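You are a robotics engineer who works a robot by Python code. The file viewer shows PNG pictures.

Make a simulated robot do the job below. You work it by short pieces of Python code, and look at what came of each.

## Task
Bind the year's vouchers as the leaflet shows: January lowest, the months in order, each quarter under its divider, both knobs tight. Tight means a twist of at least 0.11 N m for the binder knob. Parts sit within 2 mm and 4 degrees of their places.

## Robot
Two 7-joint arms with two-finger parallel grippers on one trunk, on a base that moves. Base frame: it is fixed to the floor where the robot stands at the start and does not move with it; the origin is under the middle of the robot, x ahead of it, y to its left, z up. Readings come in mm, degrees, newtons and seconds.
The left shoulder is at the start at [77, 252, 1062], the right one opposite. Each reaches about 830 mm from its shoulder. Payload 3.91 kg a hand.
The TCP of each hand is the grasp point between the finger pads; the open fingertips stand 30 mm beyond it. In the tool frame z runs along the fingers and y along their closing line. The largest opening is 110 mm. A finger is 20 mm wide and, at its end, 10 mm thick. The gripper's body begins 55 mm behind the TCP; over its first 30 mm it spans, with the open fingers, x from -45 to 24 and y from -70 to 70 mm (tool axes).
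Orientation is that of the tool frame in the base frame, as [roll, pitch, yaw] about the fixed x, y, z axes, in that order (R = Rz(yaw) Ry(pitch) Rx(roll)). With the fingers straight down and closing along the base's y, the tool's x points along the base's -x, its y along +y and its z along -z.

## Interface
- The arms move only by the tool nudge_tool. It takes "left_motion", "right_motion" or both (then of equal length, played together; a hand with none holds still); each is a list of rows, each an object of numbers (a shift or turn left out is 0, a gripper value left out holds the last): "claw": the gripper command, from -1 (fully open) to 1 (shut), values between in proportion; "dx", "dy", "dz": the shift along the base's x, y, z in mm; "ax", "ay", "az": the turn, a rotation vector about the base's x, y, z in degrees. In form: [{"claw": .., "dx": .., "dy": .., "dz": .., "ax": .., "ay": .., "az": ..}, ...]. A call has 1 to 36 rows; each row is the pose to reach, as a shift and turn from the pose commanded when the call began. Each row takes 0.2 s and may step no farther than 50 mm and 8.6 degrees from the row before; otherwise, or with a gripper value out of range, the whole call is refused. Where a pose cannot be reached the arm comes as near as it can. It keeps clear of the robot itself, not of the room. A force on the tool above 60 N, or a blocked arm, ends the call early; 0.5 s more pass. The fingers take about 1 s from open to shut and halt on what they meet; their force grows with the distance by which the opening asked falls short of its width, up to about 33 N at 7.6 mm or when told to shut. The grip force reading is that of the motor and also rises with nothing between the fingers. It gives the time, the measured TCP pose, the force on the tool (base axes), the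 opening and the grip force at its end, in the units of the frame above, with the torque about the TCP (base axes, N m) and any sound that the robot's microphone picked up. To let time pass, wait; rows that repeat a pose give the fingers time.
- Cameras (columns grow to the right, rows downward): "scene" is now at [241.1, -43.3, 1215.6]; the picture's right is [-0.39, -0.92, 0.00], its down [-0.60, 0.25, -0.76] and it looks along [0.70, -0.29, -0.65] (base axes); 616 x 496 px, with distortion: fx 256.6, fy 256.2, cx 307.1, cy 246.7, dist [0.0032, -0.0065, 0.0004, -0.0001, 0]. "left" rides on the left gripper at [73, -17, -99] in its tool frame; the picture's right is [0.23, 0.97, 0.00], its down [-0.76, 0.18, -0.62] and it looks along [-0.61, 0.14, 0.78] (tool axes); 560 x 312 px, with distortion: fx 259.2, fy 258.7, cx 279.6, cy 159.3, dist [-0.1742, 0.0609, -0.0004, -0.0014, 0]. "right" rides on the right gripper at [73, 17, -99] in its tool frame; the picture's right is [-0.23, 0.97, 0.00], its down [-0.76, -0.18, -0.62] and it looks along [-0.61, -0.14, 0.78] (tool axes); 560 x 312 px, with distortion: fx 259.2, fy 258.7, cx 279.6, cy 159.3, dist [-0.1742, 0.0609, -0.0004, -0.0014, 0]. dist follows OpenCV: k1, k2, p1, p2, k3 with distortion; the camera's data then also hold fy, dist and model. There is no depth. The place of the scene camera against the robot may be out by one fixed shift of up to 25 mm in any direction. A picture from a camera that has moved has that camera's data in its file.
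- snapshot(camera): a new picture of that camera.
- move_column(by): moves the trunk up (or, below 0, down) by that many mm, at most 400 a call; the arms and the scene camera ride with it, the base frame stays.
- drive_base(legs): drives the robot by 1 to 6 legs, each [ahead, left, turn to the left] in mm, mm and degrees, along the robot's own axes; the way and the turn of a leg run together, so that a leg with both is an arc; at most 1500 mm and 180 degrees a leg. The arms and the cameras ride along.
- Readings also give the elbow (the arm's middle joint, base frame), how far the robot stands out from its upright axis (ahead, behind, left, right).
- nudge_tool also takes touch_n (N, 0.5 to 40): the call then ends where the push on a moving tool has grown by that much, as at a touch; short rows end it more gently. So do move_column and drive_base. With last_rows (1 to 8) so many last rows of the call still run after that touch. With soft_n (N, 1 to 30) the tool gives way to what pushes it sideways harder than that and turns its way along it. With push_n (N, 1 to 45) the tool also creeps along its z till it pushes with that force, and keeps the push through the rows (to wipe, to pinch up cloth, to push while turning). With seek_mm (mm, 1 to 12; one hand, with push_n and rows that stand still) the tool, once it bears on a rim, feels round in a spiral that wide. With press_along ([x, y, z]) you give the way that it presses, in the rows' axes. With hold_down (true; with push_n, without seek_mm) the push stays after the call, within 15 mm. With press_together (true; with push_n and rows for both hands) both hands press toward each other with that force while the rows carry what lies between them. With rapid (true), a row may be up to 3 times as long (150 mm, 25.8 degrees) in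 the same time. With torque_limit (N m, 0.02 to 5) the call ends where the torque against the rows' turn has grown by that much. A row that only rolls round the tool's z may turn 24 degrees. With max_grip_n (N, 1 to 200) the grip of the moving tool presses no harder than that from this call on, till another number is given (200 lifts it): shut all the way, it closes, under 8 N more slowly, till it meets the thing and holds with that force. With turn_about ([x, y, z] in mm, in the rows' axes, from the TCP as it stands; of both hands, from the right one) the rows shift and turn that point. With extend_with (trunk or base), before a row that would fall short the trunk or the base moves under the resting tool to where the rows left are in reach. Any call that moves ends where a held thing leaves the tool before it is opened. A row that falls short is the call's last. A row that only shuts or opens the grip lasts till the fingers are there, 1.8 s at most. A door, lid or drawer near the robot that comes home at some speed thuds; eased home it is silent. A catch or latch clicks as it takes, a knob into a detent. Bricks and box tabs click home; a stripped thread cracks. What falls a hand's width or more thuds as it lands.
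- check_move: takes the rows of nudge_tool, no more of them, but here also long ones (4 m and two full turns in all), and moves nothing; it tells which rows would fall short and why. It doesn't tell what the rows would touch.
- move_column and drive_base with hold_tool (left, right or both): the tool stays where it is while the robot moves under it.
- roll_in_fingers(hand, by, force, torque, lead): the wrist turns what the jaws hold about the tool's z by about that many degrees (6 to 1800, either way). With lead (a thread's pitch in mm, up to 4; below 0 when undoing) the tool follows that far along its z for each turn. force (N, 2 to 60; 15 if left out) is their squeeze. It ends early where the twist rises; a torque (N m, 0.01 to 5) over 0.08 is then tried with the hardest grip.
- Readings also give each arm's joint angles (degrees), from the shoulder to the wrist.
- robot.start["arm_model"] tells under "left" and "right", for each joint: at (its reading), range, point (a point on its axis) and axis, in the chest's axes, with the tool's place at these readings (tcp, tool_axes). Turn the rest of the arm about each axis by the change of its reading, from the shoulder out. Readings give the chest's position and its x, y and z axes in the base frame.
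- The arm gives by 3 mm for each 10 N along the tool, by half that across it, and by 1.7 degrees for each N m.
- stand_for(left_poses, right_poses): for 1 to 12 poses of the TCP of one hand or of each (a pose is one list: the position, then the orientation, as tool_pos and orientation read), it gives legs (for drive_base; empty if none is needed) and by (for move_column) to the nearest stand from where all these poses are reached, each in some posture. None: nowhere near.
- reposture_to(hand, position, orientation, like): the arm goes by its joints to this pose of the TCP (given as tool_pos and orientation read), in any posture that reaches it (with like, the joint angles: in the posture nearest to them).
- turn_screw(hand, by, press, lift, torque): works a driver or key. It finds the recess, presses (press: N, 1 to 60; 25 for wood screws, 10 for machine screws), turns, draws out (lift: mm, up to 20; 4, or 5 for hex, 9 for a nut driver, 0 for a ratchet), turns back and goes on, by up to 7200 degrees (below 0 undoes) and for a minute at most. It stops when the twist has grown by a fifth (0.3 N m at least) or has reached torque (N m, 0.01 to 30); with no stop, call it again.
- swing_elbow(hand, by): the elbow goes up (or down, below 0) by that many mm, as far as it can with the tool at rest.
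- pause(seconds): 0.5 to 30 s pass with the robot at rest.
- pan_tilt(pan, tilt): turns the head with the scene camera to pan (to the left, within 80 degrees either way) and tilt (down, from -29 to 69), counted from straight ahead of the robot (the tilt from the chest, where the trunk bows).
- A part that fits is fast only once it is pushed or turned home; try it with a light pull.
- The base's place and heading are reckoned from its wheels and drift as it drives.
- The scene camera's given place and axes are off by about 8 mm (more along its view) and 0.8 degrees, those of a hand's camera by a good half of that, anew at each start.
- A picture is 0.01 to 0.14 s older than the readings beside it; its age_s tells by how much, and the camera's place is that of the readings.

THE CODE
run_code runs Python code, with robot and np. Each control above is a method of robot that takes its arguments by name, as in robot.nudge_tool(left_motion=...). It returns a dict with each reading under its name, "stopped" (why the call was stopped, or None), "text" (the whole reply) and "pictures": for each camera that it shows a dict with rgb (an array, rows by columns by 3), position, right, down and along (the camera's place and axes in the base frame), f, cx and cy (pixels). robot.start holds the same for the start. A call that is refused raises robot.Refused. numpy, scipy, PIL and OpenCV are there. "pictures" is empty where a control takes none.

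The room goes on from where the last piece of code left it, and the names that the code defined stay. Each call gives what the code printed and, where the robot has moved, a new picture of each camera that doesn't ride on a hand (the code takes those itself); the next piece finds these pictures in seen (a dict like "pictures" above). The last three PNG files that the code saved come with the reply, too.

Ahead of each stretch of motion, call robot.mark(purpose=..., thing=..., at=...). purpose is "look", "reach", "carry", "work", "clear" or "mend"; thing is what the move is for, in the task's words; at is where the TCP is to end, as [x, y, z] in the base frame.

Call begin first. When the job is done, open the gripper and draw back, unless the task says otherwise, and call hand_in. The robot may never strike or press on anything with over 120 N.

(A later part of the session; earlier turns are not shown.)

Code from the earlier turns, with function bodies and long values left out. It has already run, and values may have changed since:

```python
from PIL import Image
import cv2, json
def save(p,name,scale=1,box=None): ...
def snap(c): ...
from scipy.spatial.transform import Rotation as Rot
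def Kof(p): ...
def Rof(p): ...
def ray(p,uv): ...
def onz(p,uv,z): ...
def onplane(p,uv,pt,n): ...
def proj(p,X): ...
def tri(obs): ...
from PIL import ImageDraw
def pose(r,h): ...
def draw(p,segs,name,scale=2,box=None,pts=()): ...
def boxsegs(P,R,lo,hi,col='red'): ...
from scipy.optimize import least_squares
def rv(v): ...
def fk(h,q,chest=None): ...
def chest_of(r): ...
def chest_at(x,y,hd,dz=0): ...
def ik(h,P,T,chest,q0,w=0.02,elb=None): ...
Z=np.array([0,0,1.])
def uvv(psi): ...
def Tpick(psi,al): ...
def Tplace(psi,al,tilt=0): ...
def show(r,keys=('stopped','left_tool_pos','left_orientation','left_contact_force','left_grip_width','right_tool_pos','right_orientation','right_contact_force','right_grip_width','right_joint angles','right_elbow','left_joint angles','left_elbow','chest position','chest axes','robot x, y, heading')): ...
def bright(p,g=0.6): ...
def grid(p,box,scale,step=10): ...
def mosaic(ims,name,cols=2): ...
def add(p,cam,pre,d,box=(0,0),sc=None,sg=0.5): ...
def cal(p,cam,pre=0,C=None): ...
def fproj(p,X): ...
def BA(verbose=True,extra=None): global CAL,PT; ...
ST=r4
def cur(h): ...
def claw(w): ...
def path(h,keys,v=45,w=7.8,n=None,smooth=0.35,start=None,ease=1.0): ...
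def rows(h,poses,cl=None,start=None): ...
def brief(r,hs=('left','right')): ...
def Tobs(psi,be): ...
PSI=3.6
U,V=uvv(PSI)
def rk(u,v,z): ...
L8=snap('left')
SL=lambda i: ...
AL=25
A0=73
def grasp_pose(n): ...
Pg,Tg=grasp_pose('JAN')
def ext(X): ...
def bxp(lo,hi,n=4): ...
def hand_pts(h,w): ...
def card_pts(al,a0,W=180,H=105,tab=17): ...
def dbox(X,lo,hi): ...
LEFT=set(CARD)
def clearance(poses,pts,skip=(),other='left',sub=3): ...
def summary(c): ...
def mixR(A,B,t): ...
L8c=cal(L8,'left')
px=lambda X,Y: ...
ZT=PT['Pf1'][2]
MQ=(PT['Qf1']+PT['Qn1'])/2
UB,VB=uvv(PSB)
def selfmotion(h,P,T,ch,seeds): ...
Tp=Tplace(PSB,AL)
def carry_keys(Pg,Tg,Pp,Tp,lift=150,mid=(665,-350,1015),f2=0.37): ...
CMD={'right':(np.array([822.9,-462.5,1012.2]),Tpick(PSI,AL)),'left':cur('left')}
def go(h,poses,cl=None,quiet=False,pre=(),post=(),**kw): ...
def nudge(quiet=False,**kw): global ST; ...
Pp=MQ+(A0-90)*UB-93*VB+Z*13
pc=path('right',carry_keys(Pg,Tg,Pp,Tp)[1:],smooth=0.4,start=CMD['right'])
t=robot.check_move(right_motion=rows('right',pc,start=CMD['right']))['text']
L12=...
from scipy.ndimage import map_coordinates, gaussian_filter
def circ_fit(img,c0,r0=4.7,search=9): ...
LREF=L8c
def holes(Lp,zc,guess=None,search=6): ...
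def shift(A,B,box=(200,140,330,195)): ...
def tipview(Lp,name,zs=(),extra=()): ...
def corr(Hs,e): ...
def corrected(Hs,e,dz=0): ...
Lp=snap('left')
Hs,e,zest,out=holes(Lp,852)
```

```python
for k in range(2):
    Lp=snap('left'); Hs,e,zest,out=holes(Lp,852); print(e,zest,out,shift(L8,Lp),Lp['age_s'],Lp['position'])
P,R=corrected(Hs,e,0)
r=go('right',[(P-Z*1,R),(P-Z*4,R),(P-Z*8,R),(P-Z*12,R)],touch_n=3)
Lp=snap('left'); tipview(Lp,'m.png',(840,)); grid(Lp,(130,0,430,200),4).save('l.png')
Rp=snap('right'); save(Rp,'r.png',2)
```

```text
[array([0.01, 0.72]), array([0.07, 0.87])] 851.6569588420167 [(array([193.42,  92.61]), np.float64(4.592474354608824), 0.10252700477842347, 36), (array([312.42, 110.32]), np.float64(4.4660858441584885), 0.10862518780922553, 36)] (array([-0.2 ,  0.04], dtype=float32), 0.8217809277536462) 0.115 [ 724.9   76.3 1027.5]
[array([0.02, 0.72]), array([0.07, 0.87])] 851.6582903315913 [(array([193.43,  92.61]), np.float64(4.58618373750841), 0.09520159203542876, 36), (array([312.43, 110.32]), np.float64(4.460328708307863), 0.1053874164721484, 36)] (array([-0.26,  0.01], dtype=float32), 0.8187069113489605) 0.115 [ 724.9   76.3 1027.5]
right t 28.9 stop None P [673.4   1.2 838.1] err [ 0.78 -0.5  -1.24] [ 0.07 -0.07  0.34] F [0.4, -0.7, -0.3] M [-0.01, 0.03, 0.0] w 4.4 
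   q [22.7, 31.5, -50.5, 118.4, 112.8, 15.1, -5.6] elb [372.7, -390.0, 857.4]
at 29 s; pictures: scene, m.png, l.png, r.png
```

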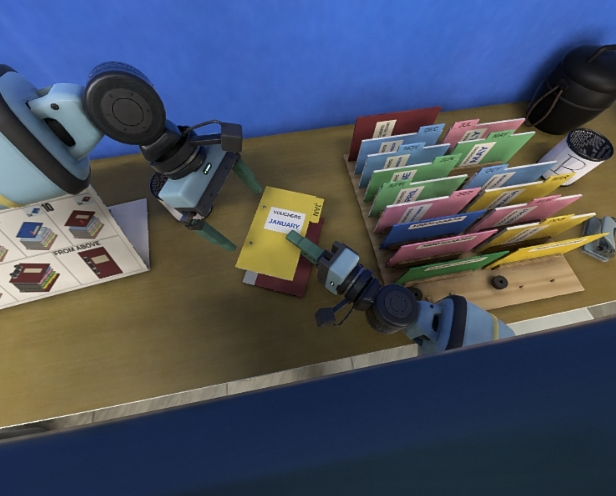

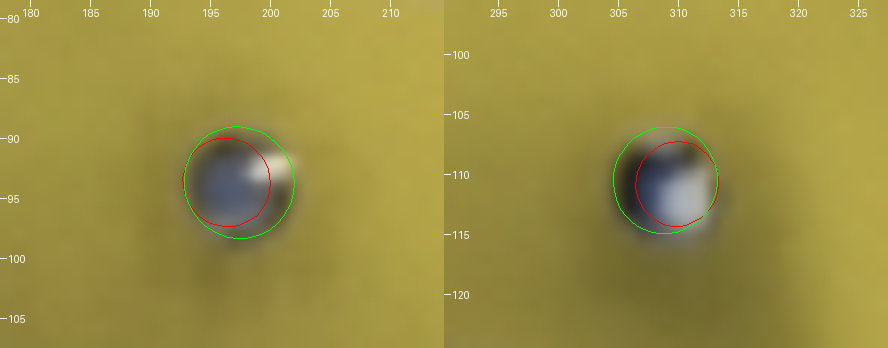

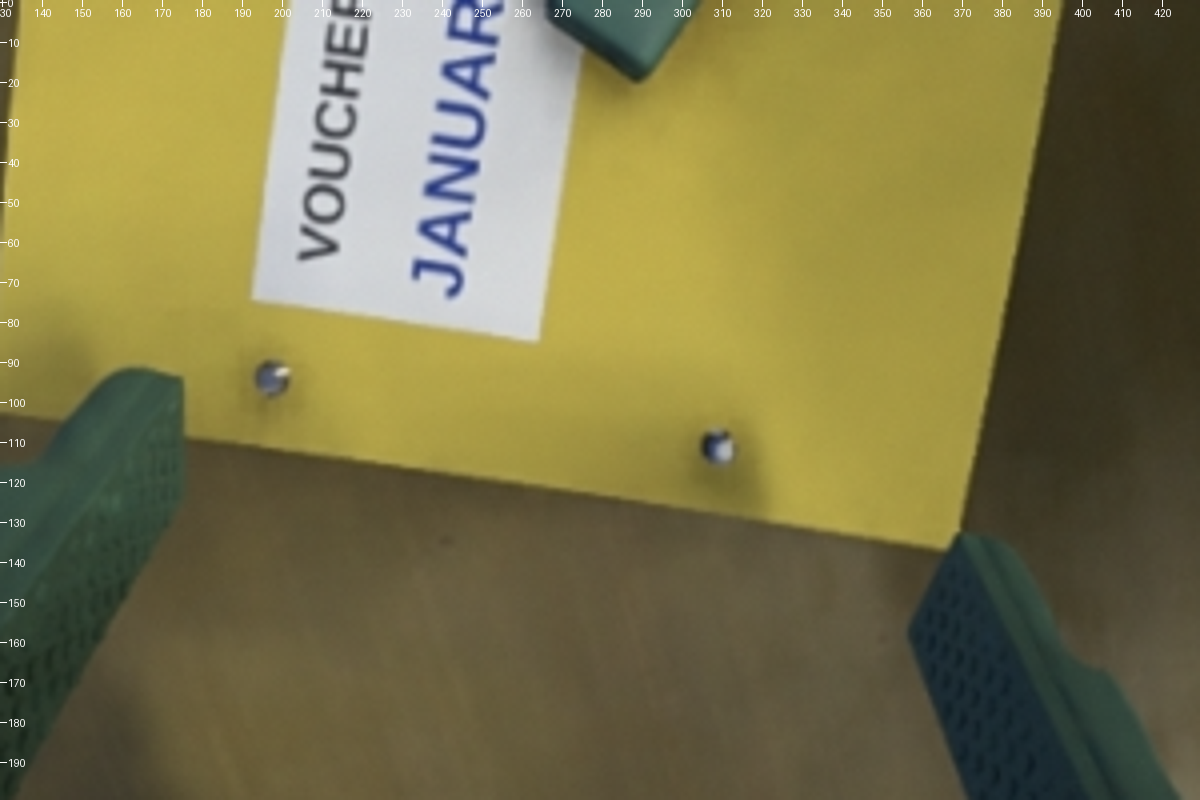

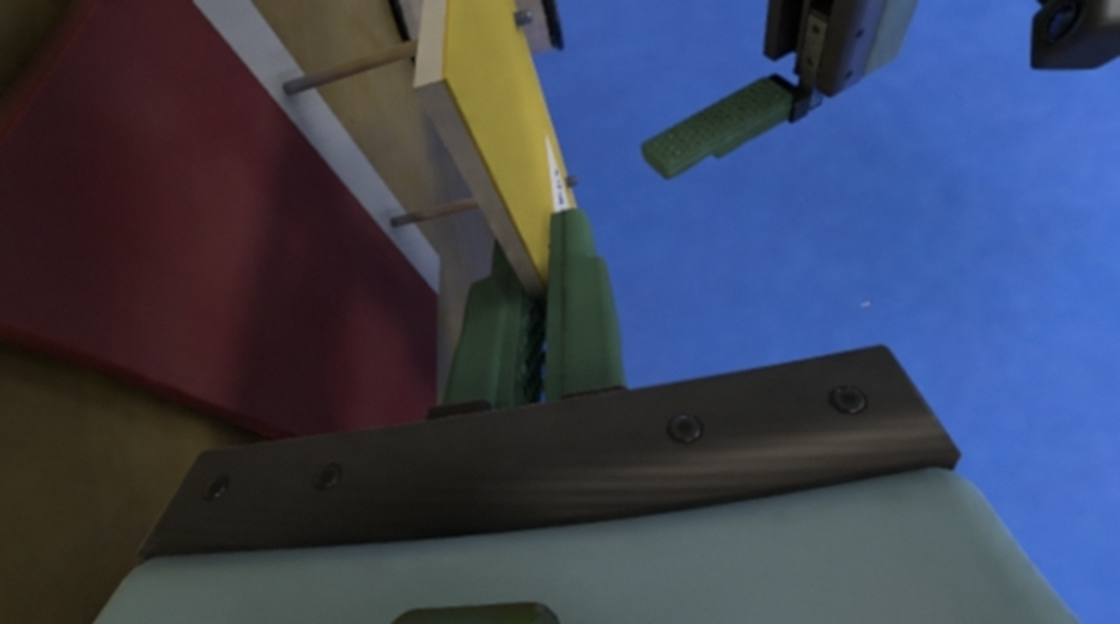

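```python
P,R=CMD['right']; Pd=np.r_[P[:2],815.]
r=go('right',path('right',[(Pd,R)],v=12,start=CMD['right']),touch_n=5)
Rp1=snap('right')
if r['stopped'] is None:
    Pb=Pd-R[:,2]*55
    robot.mark(purpose='clear',thing='January vouchers',at=[float(x) for x in Pb])
    r=go('right',path('right',[(Pb,R)],v=25,start=CMD['right']),cl=claw(16),pre=[{'claw':claw(16)}])
    print(r['text'])
Lp=snap('left'); grid(Lp,(130,0,430,200),4).save('l.png')
Rp=snap('right'); mosaic([grid(Rp1,(0,0,560,312),2,50),grid(Rp,(0,0,560,312),2,50)],'r.png',1)
```

```text
right t 30.4 stop None P [674.2   2.6 814.7] err [ 1.58  0.9  -0.3 ] [ 0.07 -0.21  0.44] F [-2.0, 0.5, -0.7] M [0.05, 0.03, 0.14] w 4.4 
   q [15.4, 24.9, -41.4, 113.9, 97.9, 5.1, 3.6] elb [334.3, -360.7, 841.8]
right t 32.1 stop None P [634.4 -37.7 814.3] err [ 1.24 -1.08 -0.7 ] [ 0.07 -0.21 -0.06] F [0.1, 0.0, 0.1] M [-0.02, -0.01, 0.0] w 16.3 
   q [-2.7, 16.2, -22.9, 119.5, 103.0, -13.1, -10.7] elb [236.0, -325.7, 855.4]
time: 32.1
left_tool_pos: [720.8, 107.1, 907.4]
left_orientation: [179.9, -24.7, -113.3]
left_contact_force: [-0.9, 0.0, 0.4]
left_moment: [-0.02, 0.02, 0.01]
left_grip_width: 109.8
left_grasp_force: 0.1
left_joint angles: [102.8, 34.5, -86.9, 103.8, 98.2, -72.5, 129.1]
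left_elbow: [599.6, 446.5, 1094.7]
right_tool_pos: [634.4, -37.7, 814.3]
right_orientation: [89.8, 0.1, 134.1]
right_contact_force: [0.1, 0.0, 0.1]
right_moment: [-0.02, -0.01, 0.0]
right_grip_width: 16.3
right_grasp_force: 0.0
right_joint angles: [-2.7, 16.2, -22.9, 119.5, 103.0, -13.1, -10.7]
right_elbow: [236.0, -325.7, 855.4]
right joints allow a turn about the tool's z of: [230.0, -160.0]
trunk travel left (down, up): [-416.0, 99.0]
robot x, y, heading: [276.6, 6.1, 3.7]
stands out: [537.0, 284.0, 480.0, 402.0]
chest position: [321.4, 12.2, 1163.1]
chest axes: [[0.9037, 0.0572, -0.4242], [-0.0632, 0.998, 0.0], [0.4234, 0.0268, 0.9055]]
head pan, tilt: [-10.0, 66.1]
at 32 s; pictures: scene, l.png, r.png
```

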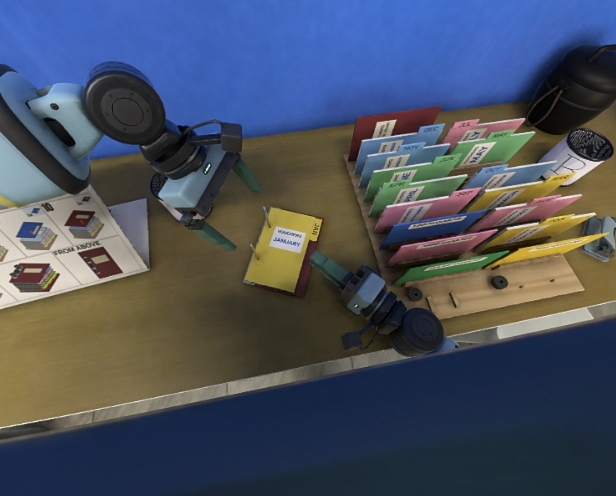

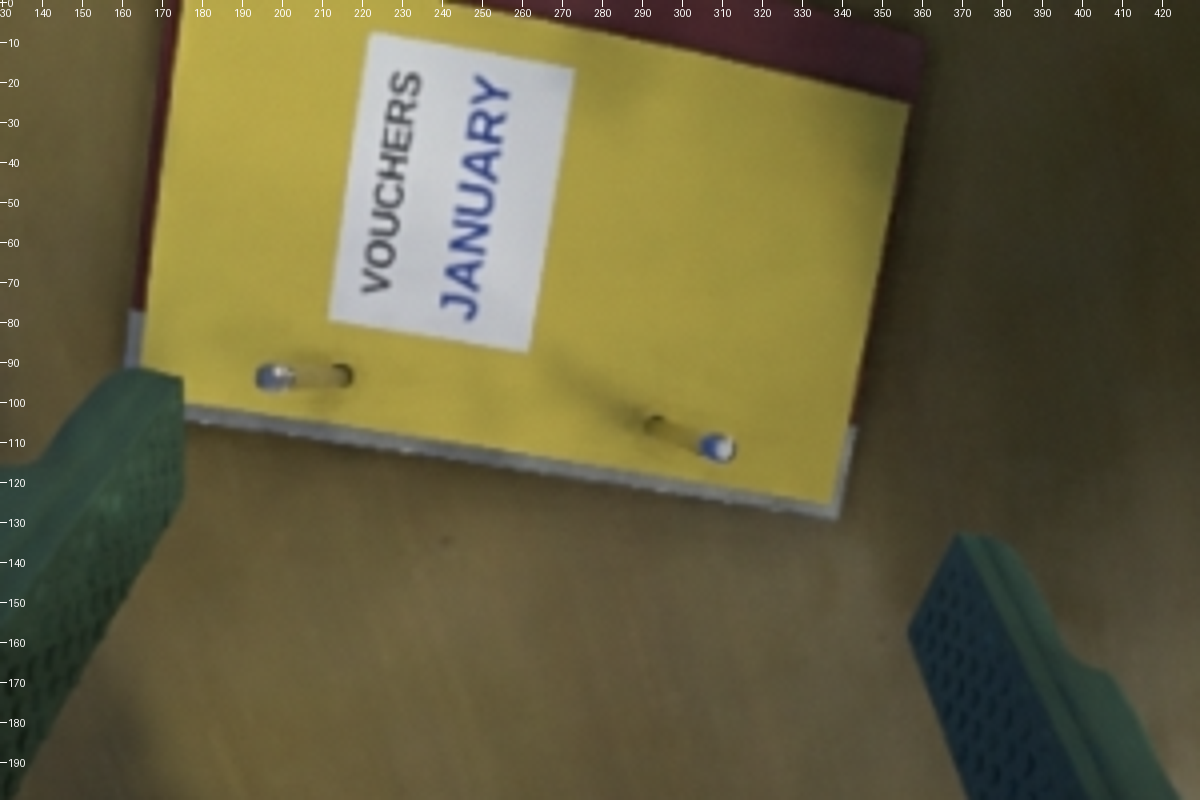

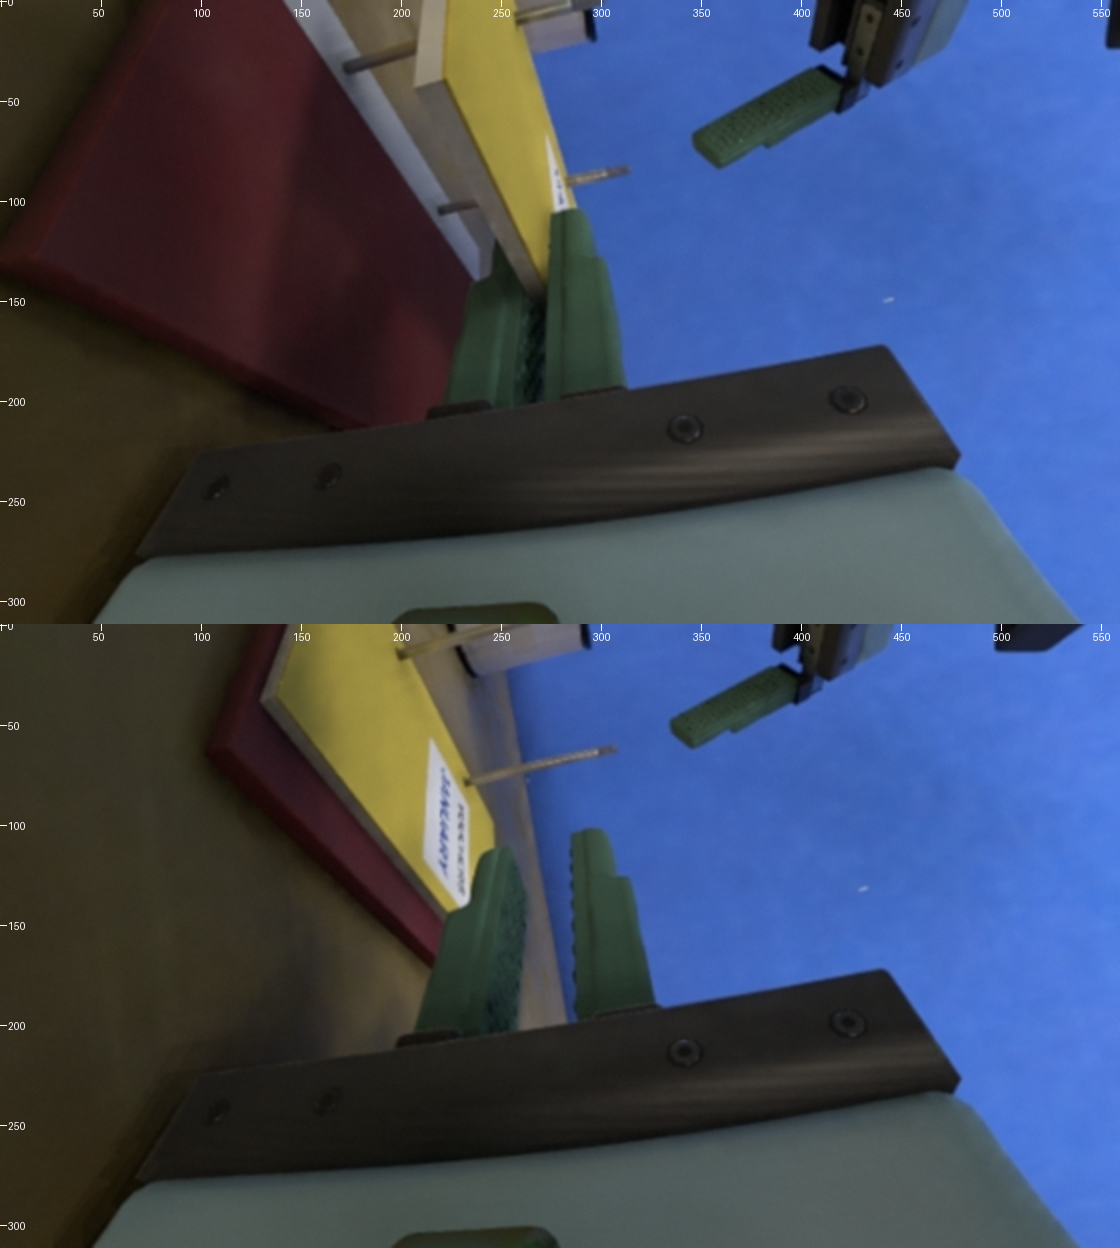

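```python
def tip_fit(img,c0,out_dir,r0=3.25):
    I=img.astype(float); c=np.array(c0,float); a0=np.arctan2(out_dir[1],out_dir[0]); rs=np.arange(0.5,7.01,0.1)
    for it in range(4):
        E=[]
        for a in a0+np.radians(np.linspace(-100,100,27)):
            xs=c[0]+rs*np.cos(a);ys=c[1]+rs*np.sin(a)
            pr=np.stack([map_coordinates(I[...,k],[ys,xs],order=1) for k in range(3)],1)
            d=np.linalg.norm(pr-pr[-10:].mean(0),axis=1); lvl=d[(rs>1.6)&(rs<2.5)].mean()
            if lvl<12: continue
            k=np.nonzero(d>lvl/2)[0].max()
            if k<len(rs)-10: E.append((xs[k],ys[k]))
        E=np.array(E)
        s=least_squares(lambda x:np.hypot(E[:,0]-x[0],E[:,1]-x[1])-r0,c,loss='soft_l1',f_scale=0.2); c=s.x
    return c,round(float(np.std(s.fun)),2),len(E)
def tips(Lp):
    g=fproj(LREF,[PT['Qf1'],PT['Qn1']]); d=g[0]-g[1]
    o=[tip_fit(Lp['rgb'],g[0],d),tip_fit(Lp['rgb'],g[1],-d)]
    X=[onz(LREF,x[0],ZT) for x in o]
    return X,o
print(PT['Qf1'],PT['Qn1'])
for q in (L8,Lp):
    X,o=tips(q); print(X,o,np.linalg.norm(X[0]-X[1]))
LJ=Lp
def outline(z,W=180,H=105,hb=12,col='red'):
    M=(PT['Qf1']+PT['Qn1'])/2; u=(PT['Qf1']-PT['Qn1']);u/=np.linalg.norm(u);v=np.cross(Z,u)
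    c=[np.r_[(M+u*a+v*b)[:2],z] for a,b in[(-W/2,hb),(W/2,hb),(W/2,hb-H),(-W/2,hb-H)]]
    return [(c[i],c[(i+1)%4],col) for i in range(4)]
q=dict(LREF);q['rgb']=Lp['rgb']; draw(q,outline(760)+outline(755,190,128,16.6,'cyan'),'l.png',5,(140,0,400,150))
mosaic(tipview(Lp,None),'m.png')
def reach_keys(n,lift=60,mid=(665,-330,975),f2=0.4):
    Pg,Tg=grasp_pose(n); P,R=CMD['right']
    up=np.r_[P[:2]+[8,0],935]
    return [(up,mixR(Tg,R,0.92)),(np.array(mid,float),mixR(Tg,R,f2)),(Pg+Z*(lift+35),Tg),(Pg+Z*lift*0.6,Tg),(Pg,Tg)]
pr=path('right',reach_keys('FEB'),start=CMD['right'],smooth=0.4)
print(len(pr),summary(clearance(pr,hand_pts('right',26))),robot.check_move(right_motion=rows('right',pr,start=CMD['right']))['text'])
```

```text
[758.58  65.7  843.34] [684.11  93.82 843.34]
[array([758.33,  65.66, 843.34]), array([683.46,  94.67, 843.34])] [(array([196.72,  93.58]), 0.09, 27), (array([311.04, 111.83]), 0.41, 27)] 80.29221146559361
[array([758.53,  65.83, 843.34]), array([683.9 ,  94.66, 843.34])] [(array([196.51,  93.89]), 0.12, 27), (array([310.45, 111.94]), 0.22, 27)] 80.00472622156184
22 {'rack': (10, 21), 'table': (22, 0), 'post': (105, 1), 'other': (116, 2)} every row is in reach
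at 32 s; pictures: scene, l.png, m.png
```

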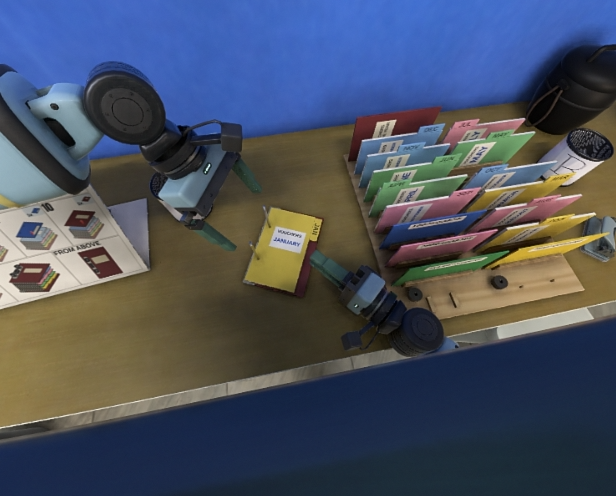

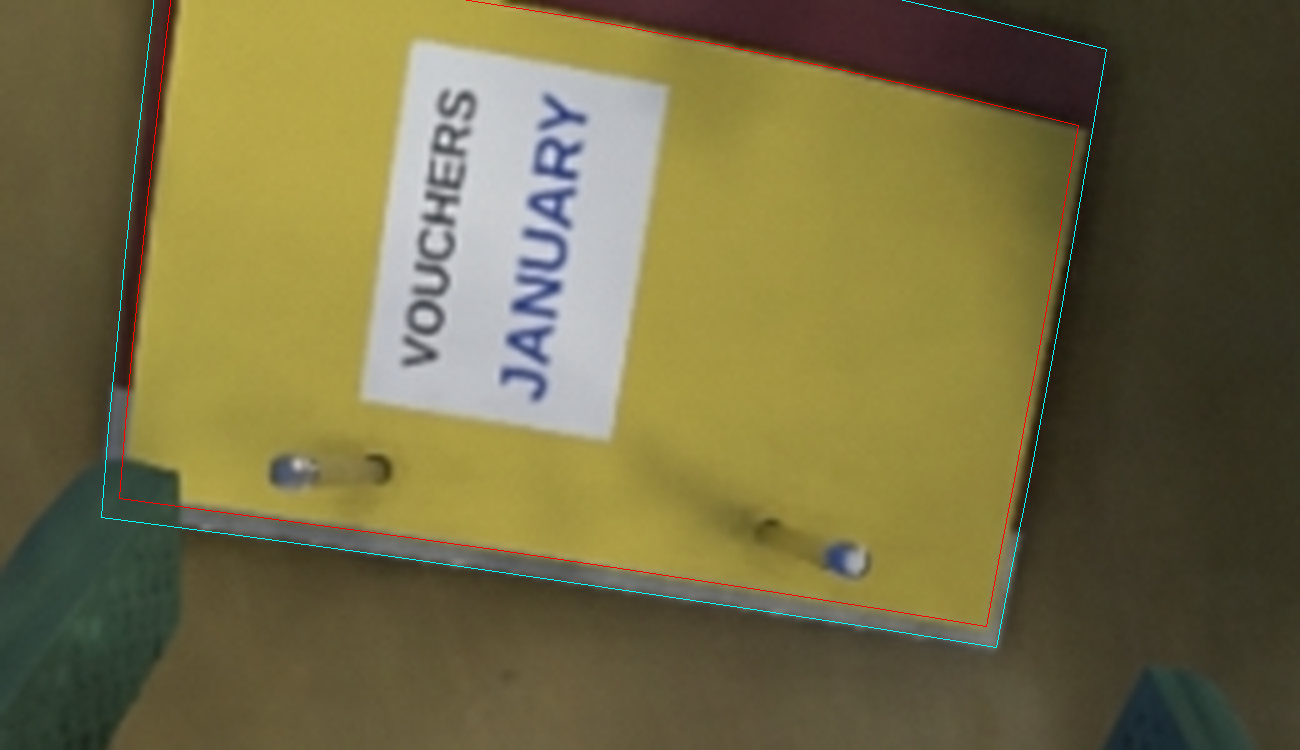

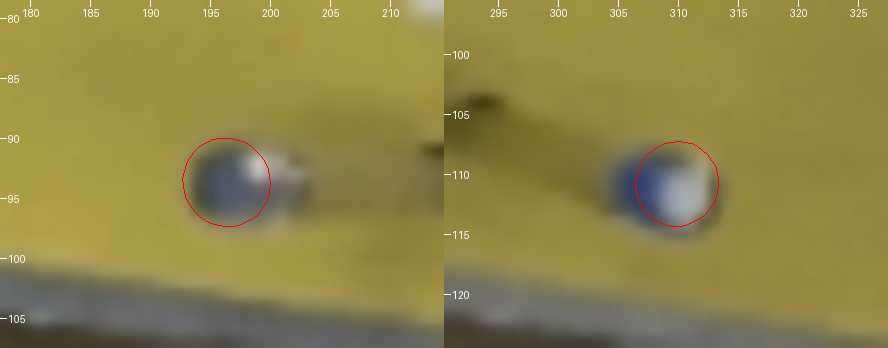

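```python
PT['Qf1'],PT['Qn1']=X
def binder():
    M=(PT['Qf1']+PT['Qn1'])/2; ps=np.degrees(np.arctan2(*(PT['Qf1']-PT['Qn1'])[[1,0]])); return M,ps,*uvv(ps)
NAME={'JAN':'January','FEB':'February','MAR':'March','APR':'April','MAY':'May','JUN':'June','JUL':'July','AUG':'August','SEP':'September','OCT':'October','NOV':'November','DEC':'December'}
NAME={k:v+' vouchers' for k,v in NAME.items()}; NAME.update(Q1='first quarter divider',Q2='second quarter divider',Q3='third quarter divider',Q4='fourth quarter divider',COV='front cover')
fl=lambda P:[round(float(x),1) for x in P]
OFF=np.array([0.6,1.8,0]); YOFF=0.0; G={}
def feasible(h,cands,clear):
    for kw,poses in cands:
        c=clear(poses)
        if c is not True: print('  skip',kw,c); continue
        t=robot.check_move(**{h+'_motion':rows(h,poses,start=CMD[h])})['text']
        if t.startswith('every'): return poses
        print('  skip',kw,t[:200])
    raise RuntimeError('no path')
def pick(n):
    Pg,Tg=grasp_pose(n)
    def cands():
        for mid,f2 in [((665,-330,975),0.4),((650,-380,985),0.35),((640,-420,990),0.3),((700,-330,990),0.5),((640,-300,990),0.55)]:
            m=np.array(mid,float); m[1]=max(m[1],Pg[1]+20) if Pg[1]>-300 and mid[1]==-330 else m[1]
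            yield (mid,f2),path('right',reach_keys(n,mid=m,f2=f2),start=CMD['right'],smooth=0.4)
    def clear(p):
        s=summary(clearance(p,hand_pts('right',26))); return True if s['rack'][0]>=6 and s['post'][0]>15 and s['other'][0]>15 else s
    pr=feasible('right',cands(),clear)
    robot.mark(purpose='reach',thing=NAME[n],at=fl(Pg))
    r=go('right',pr,cl=claw(26),post=[{},{'claw':1}])
    P,R=cur('right'); G.update(n=n,dv=(P-Pg)@V,dz=(P-Pg)[2],w=r['right_grip_width']); print(G)
    assert r['stopped'] is None and 0.5<r['right_grip_width']<7 and np.linalg.norm(r['right_contact_force'])<10
def hover_pose(n,tilt=0):
    M,ps,u,v=binder(); hb=(111.4 if n=='COV' else 93)+0.7*G['dz']
    P=M-(90-A0-0.7*G['dv'])*u-hb*v+OFF; P[2]=ZT+5.8+G['w']/2
    return P,Tplace(ps+YOFF,AL)
def carry(n):
    Pg,Tg=CMD['right']; Pp,Tp=hover_pose(n); zt=Tp[:,2]; cp=card_pts(AL,A0,*((190,128,0) if n=='COV' else (180,105,0 if n[0]=='Q' else 17)))
    ex=23 if n=='COV' else 0
    def cands():
        for mid,f2 in [((665,-350,1015),0.37),((640,-420,1015),0.35),((700,-400,1015),0.5),((640,-300,1015),0.55),((690,-250,1015),0.55)]:
            m=np.array(mid,float)+Z*ex
            if Pg[1]>-300 and mid[1]==-350: m[:2]=(690,-235)
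            keys=[(Pg+Z*150,Tg),(m,mixR(Tg,Tp,f2)),(np.r_[(Pp-zt*42)[:2],940],mixR(Tg,Tp,0.95)),(Pp-zt*42+Z*11,Tp),(Pp+Z*5,Tp)]
            yield (mid,f2),path('right',keys,start=CMD['right'],smooth=0.35)+[(Pp,Tp)]
    def clear(p):
        a=summary(clearance(p,hand_pts('right',4),skip=(n,))); b=summary(clearance(p[4:-1],cp,skip=(n,)))
        return True if a['rack'][0]>=10 and b['rack'][0]>=8 and b['other'][0]>10 and b['post'][0]>6 else (a,b)
    pc=feasible('right',cands(),clear)
    robot.mark(purpose='carry',thing=NAME[n],at=fl(Pp))
    r=go('right',pc); LEFT.discard(n); G['Pp']=Pp
    assert r['stopped'] is None and r['right_grip_width']>0.5
def measure(name='m.png'):
    Lp=snap('left'); zc=cur('right')[0][2]+G['w']/2-0.7
    Hs,e,zest,out=holes(Lp,zc,search=8)
    print('holes e',e,'z',round(zest,1),'vs',round(zc,1),[(round(o[1],2),round(o[2],2),o[3]) for o in out],'cam shift',shift(LJ,Lp)[0])
    tipview(Lp,name,(zest,)); G.update(Hs=Hs,e=e,zest=zest,zc=zc,L=Lp,ok=all(o[2]<0.35 and 4<o[1]<5.2 for o in out) and abs(zest-zc)<3.5)
pick('FEB'); carry('FEB'); measure(); grid(G['L'],(130,0,430,200),3).save('l.png')
```

```text
right t 38.0 stop None P [ 654.7 -473.7  860.5] err [-0.25  0.02 -1.  ] [-0.08 -0.28  0.27] F [0.4, -0.8, 0.5] M [0.02, -0.05, -0.03] w 4.4 
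   q [2.5, 65.1, 23.8, 100.8, 92.3, -93.1, -88.6] elb [350.8, -543.2, 1024.4]
{'n': 'FEB', 'dv': np.float64(0.03208415771770207), 'dz': np.float64(-1.0), 'w': 4.4}
right t 43.5 stop None P [675.7   1.2 851.8] err [ 2.99 -0.87  0.46] [-0.07 -0.07  0.02] F [0.4, -0.2, -1.1] M [-0.06, 0.03, -0.02] w 4.4 
   q [9.2, 16.5, -31.0, 120.7, 37.7, -9.9, 57.9] elb [300.0, -319.0, 836.8]
holes e [array([-1.15,  1.12]), array([-1.11,  1.25])] z 851.4 vs 853.3 [(np.float64(4.76), 0.14, 36), (np.float64(4.35), 0.24, 36)] cam shift [ 0.13 -0.08]
at 44 s; pictures: scene, m.png, l.png
```

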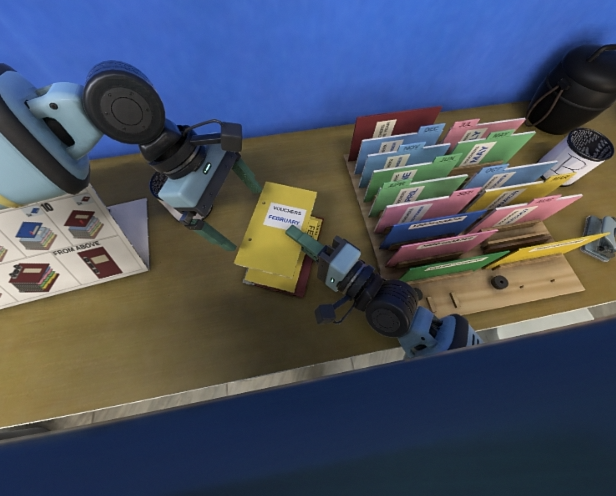

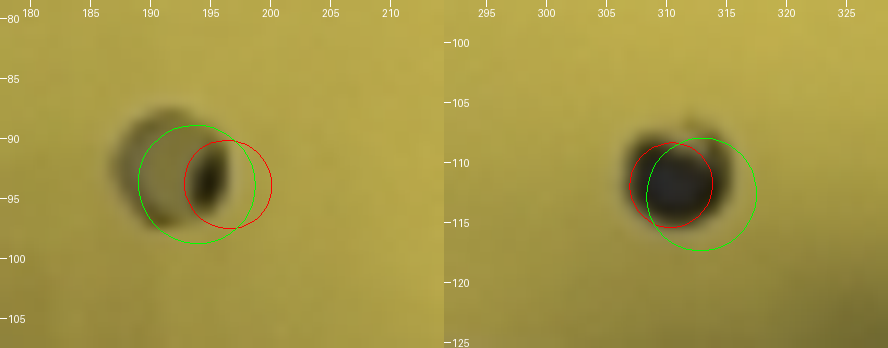

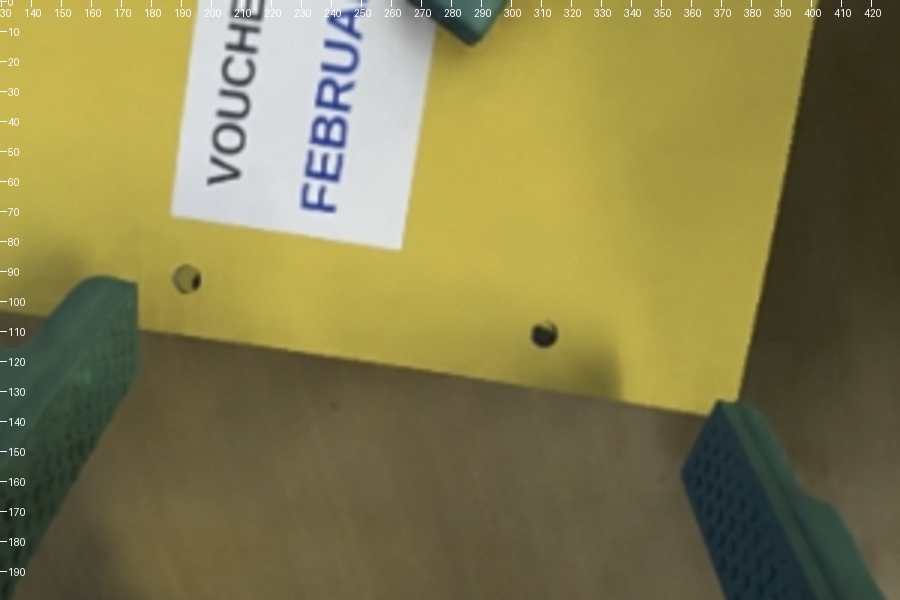

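```python
r=go('right',[corrected(G['Hs'],G['e'],-1)]); measure()
```

```text
right t 44.2 stop None P [673.6   3.6 850.4] err [2.15 0.26 0.06] [-0.14  0.    0.22] F [0.5, 0.1, 0.2] M [-0.03, 0.03, -0.02] w 4.4 
   q [8.8, 16.3, -31.1, 120.8, 37.5, -9.9, 57.7] elb [295.9, -322.4, 833.2]
holes e [array([ 1.42, -0.26]), array([1.52, 0.  ])] z 850.4 vs 851.9 [(np.float64(4.34), 0.11, 36), (np.float64(4.47), 0.27, 35)] cam shift [ 0.01 -0.08]
at 44 s; pictures: scene, m.png
```

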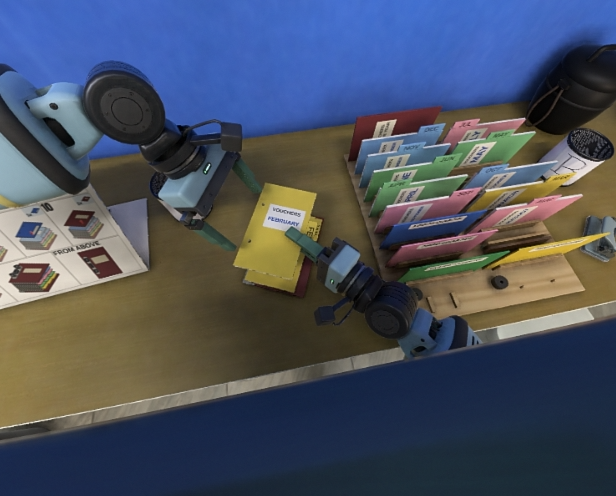

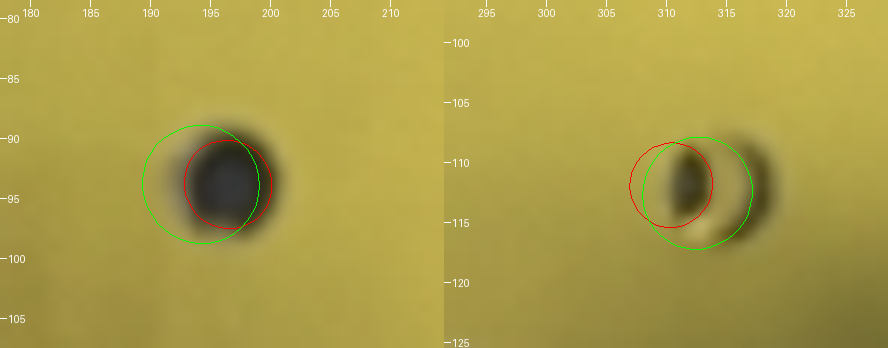

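```python
for k in range(2):
    r=robot.snapshot(camera='right'); print(r['text'][:300], r['pictures']['right']['position'])
    measure()
```

```text
taken [550.8 -13.1 867.2]
holes e [array([ 1.41, -0.25]), array([1.51, 0.  ])] z 850.4 vs 851.9 [(np.float64(4.34), 0.11, 36), (np.float64(4.47), 0.27, 35)] cam shift [ 0.05 -0.11]
taken [550.8 -13.1 867.2]
holes e [array([ 1.41, -0.26]), array([1.51, 0.01])] z 850.4 vs 851.9 [(np.float64(4.35), 0.12, 36), (np.float64(4.47), 0.27, 35)] cam shift [0.03 0.03]
at 44 s; pictures: m.png
```

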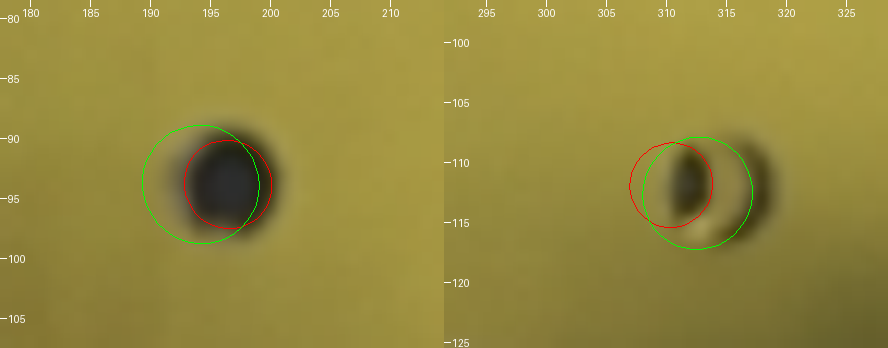

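```python
ST=robot.pause(seconds=0.6); print(cur('right')[0]-CMD['right'][0],ST['right_contact_force']); measure()
```

```text
[ 2.05  0.16 -0.34] [-0.5, 0.8, -0.4]
holes e [array([ 1.5 , -0.23]), array([1.59, 0.01])] z 850.0 vs 851.5 [(np.float64(4.31), 0.11, 36), (np.float64(4.48), 0.29, 36)] cam shift [ 0.07 -0.08]
at 45 s; pictures: scene, m.png
```

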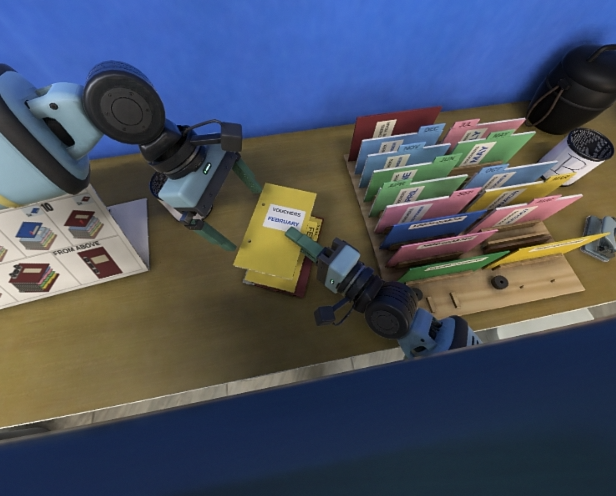

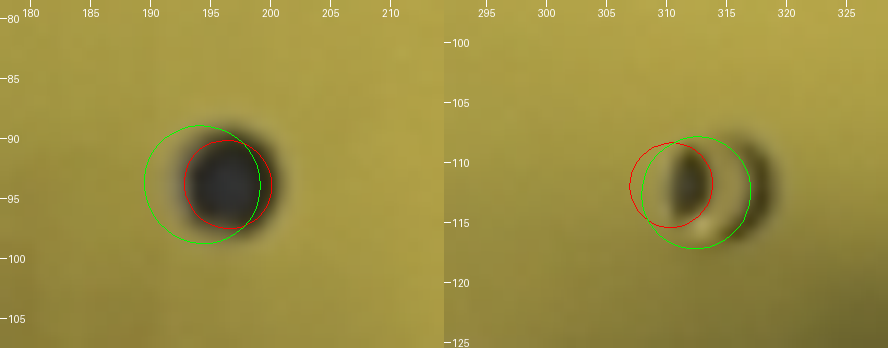

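```python
def thread(zrel,gain=0.8):
    P,R=corrected(G['Hs'],[x*gain for x in G['e']],0)
    zb=G['zest']-G['w']-0.4; gap=zb-ZT
    ps=[(P-Z*min(0.5,gap*0.3),R),(P-Z*gap,R),(P-Z*(gap+3),R)]
    ps+=path('right',[(np.r_[P[:2],zrel],R)],v=6,start=ps[-1],ease=0)
    r=go('right',ps,touch_n=4); G['Pt']=P
    return r
def release(n,w=16,back=55):
    P,R=CMD['right']; Pb=P-R[:,2]*back
    robot.mark(purpose='clear',thing=NAME[n],at=fl(Pb))
    return go('right',path('right',[(Pb,R)],v=25,start=CMD['right']),cl=claw(w),pre=[{'claw':claw(w)}])
def after(ztop,W=180,H=105,hb=12):
    Lp=snap('left'); Rp=snap('right'); X,o=tips(Lp)
    print('tips moved',X[0]-PT['Qf1'],X[1]-PT['Qn1'],round(np.linalg.norm(X[0]-X[1]),2),[x[1:] for x in o],'cam',shift(LJ,Lp)[0])
    if abs(np.linalg.norm(X[0]-X[1])-80)<0.8: PT['Qf1'],PT['Qn1']=X
    q=dict(LREF);q['rgb']=Lp['rgb']; draw(q,outline(ztop,W,H,hb),'a.png',3,(110,0,420,170))
    draw(cal(Rp,'right'),outline(ztop,W,H,hb),'b.png',3,(60,0,370,170))
    t=tipview(Lp,None); M=Image.new('RGB',(1380,1020)); M.paste(Image.open('a.png'),(0,0));M.paste(Image.open('b.png'),(0,510));M.paste(t[0],(935,0));M.paste(t[1],(935,400)); M.save('after.png')
    G.update(La=Lp,Ra=Rp)
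r=thread(817)
if r['stopped'] is None: release('FEB'); after(764.5)
else: measure()
```

```text
right t 46.9 stop None P [674.6   2.9 816.7] err [ 2.16 -0.5  -0.3 ] [-0.14 -0.14  0.  ] F [0.2, 1.0, -1.3] M [-0.02, 0.01, -0.03] w 4.4 
   q [10.8, 18.9, -34.8, 114.6, 39.0, -2.2, 57.6] elb [307.4, -334.6, 837.2]
right t 48.5 stop None P [633.2 -32.8 816.3] err [ 0.59  1.72 -0.7 ] [-0.14 -0.14  0.  ] F [0.4, 0.1, 0.4] M [0.0, 0.01, -0.01] w 15.7 
   q [3.8, 27.0, -34.4, 120.3, 39.9, 3.2, 58.2] elb [275.8, -380.1, 863.1]
tips moved [0.04 0.15 0.  ] [-0.04  0.35  0.  ] 80.15 [(0.13, 27), (0.18, 27)] cam [-0.02  0.02]
at 49 s; pictures: scene, a.png, b.png, after.png
```

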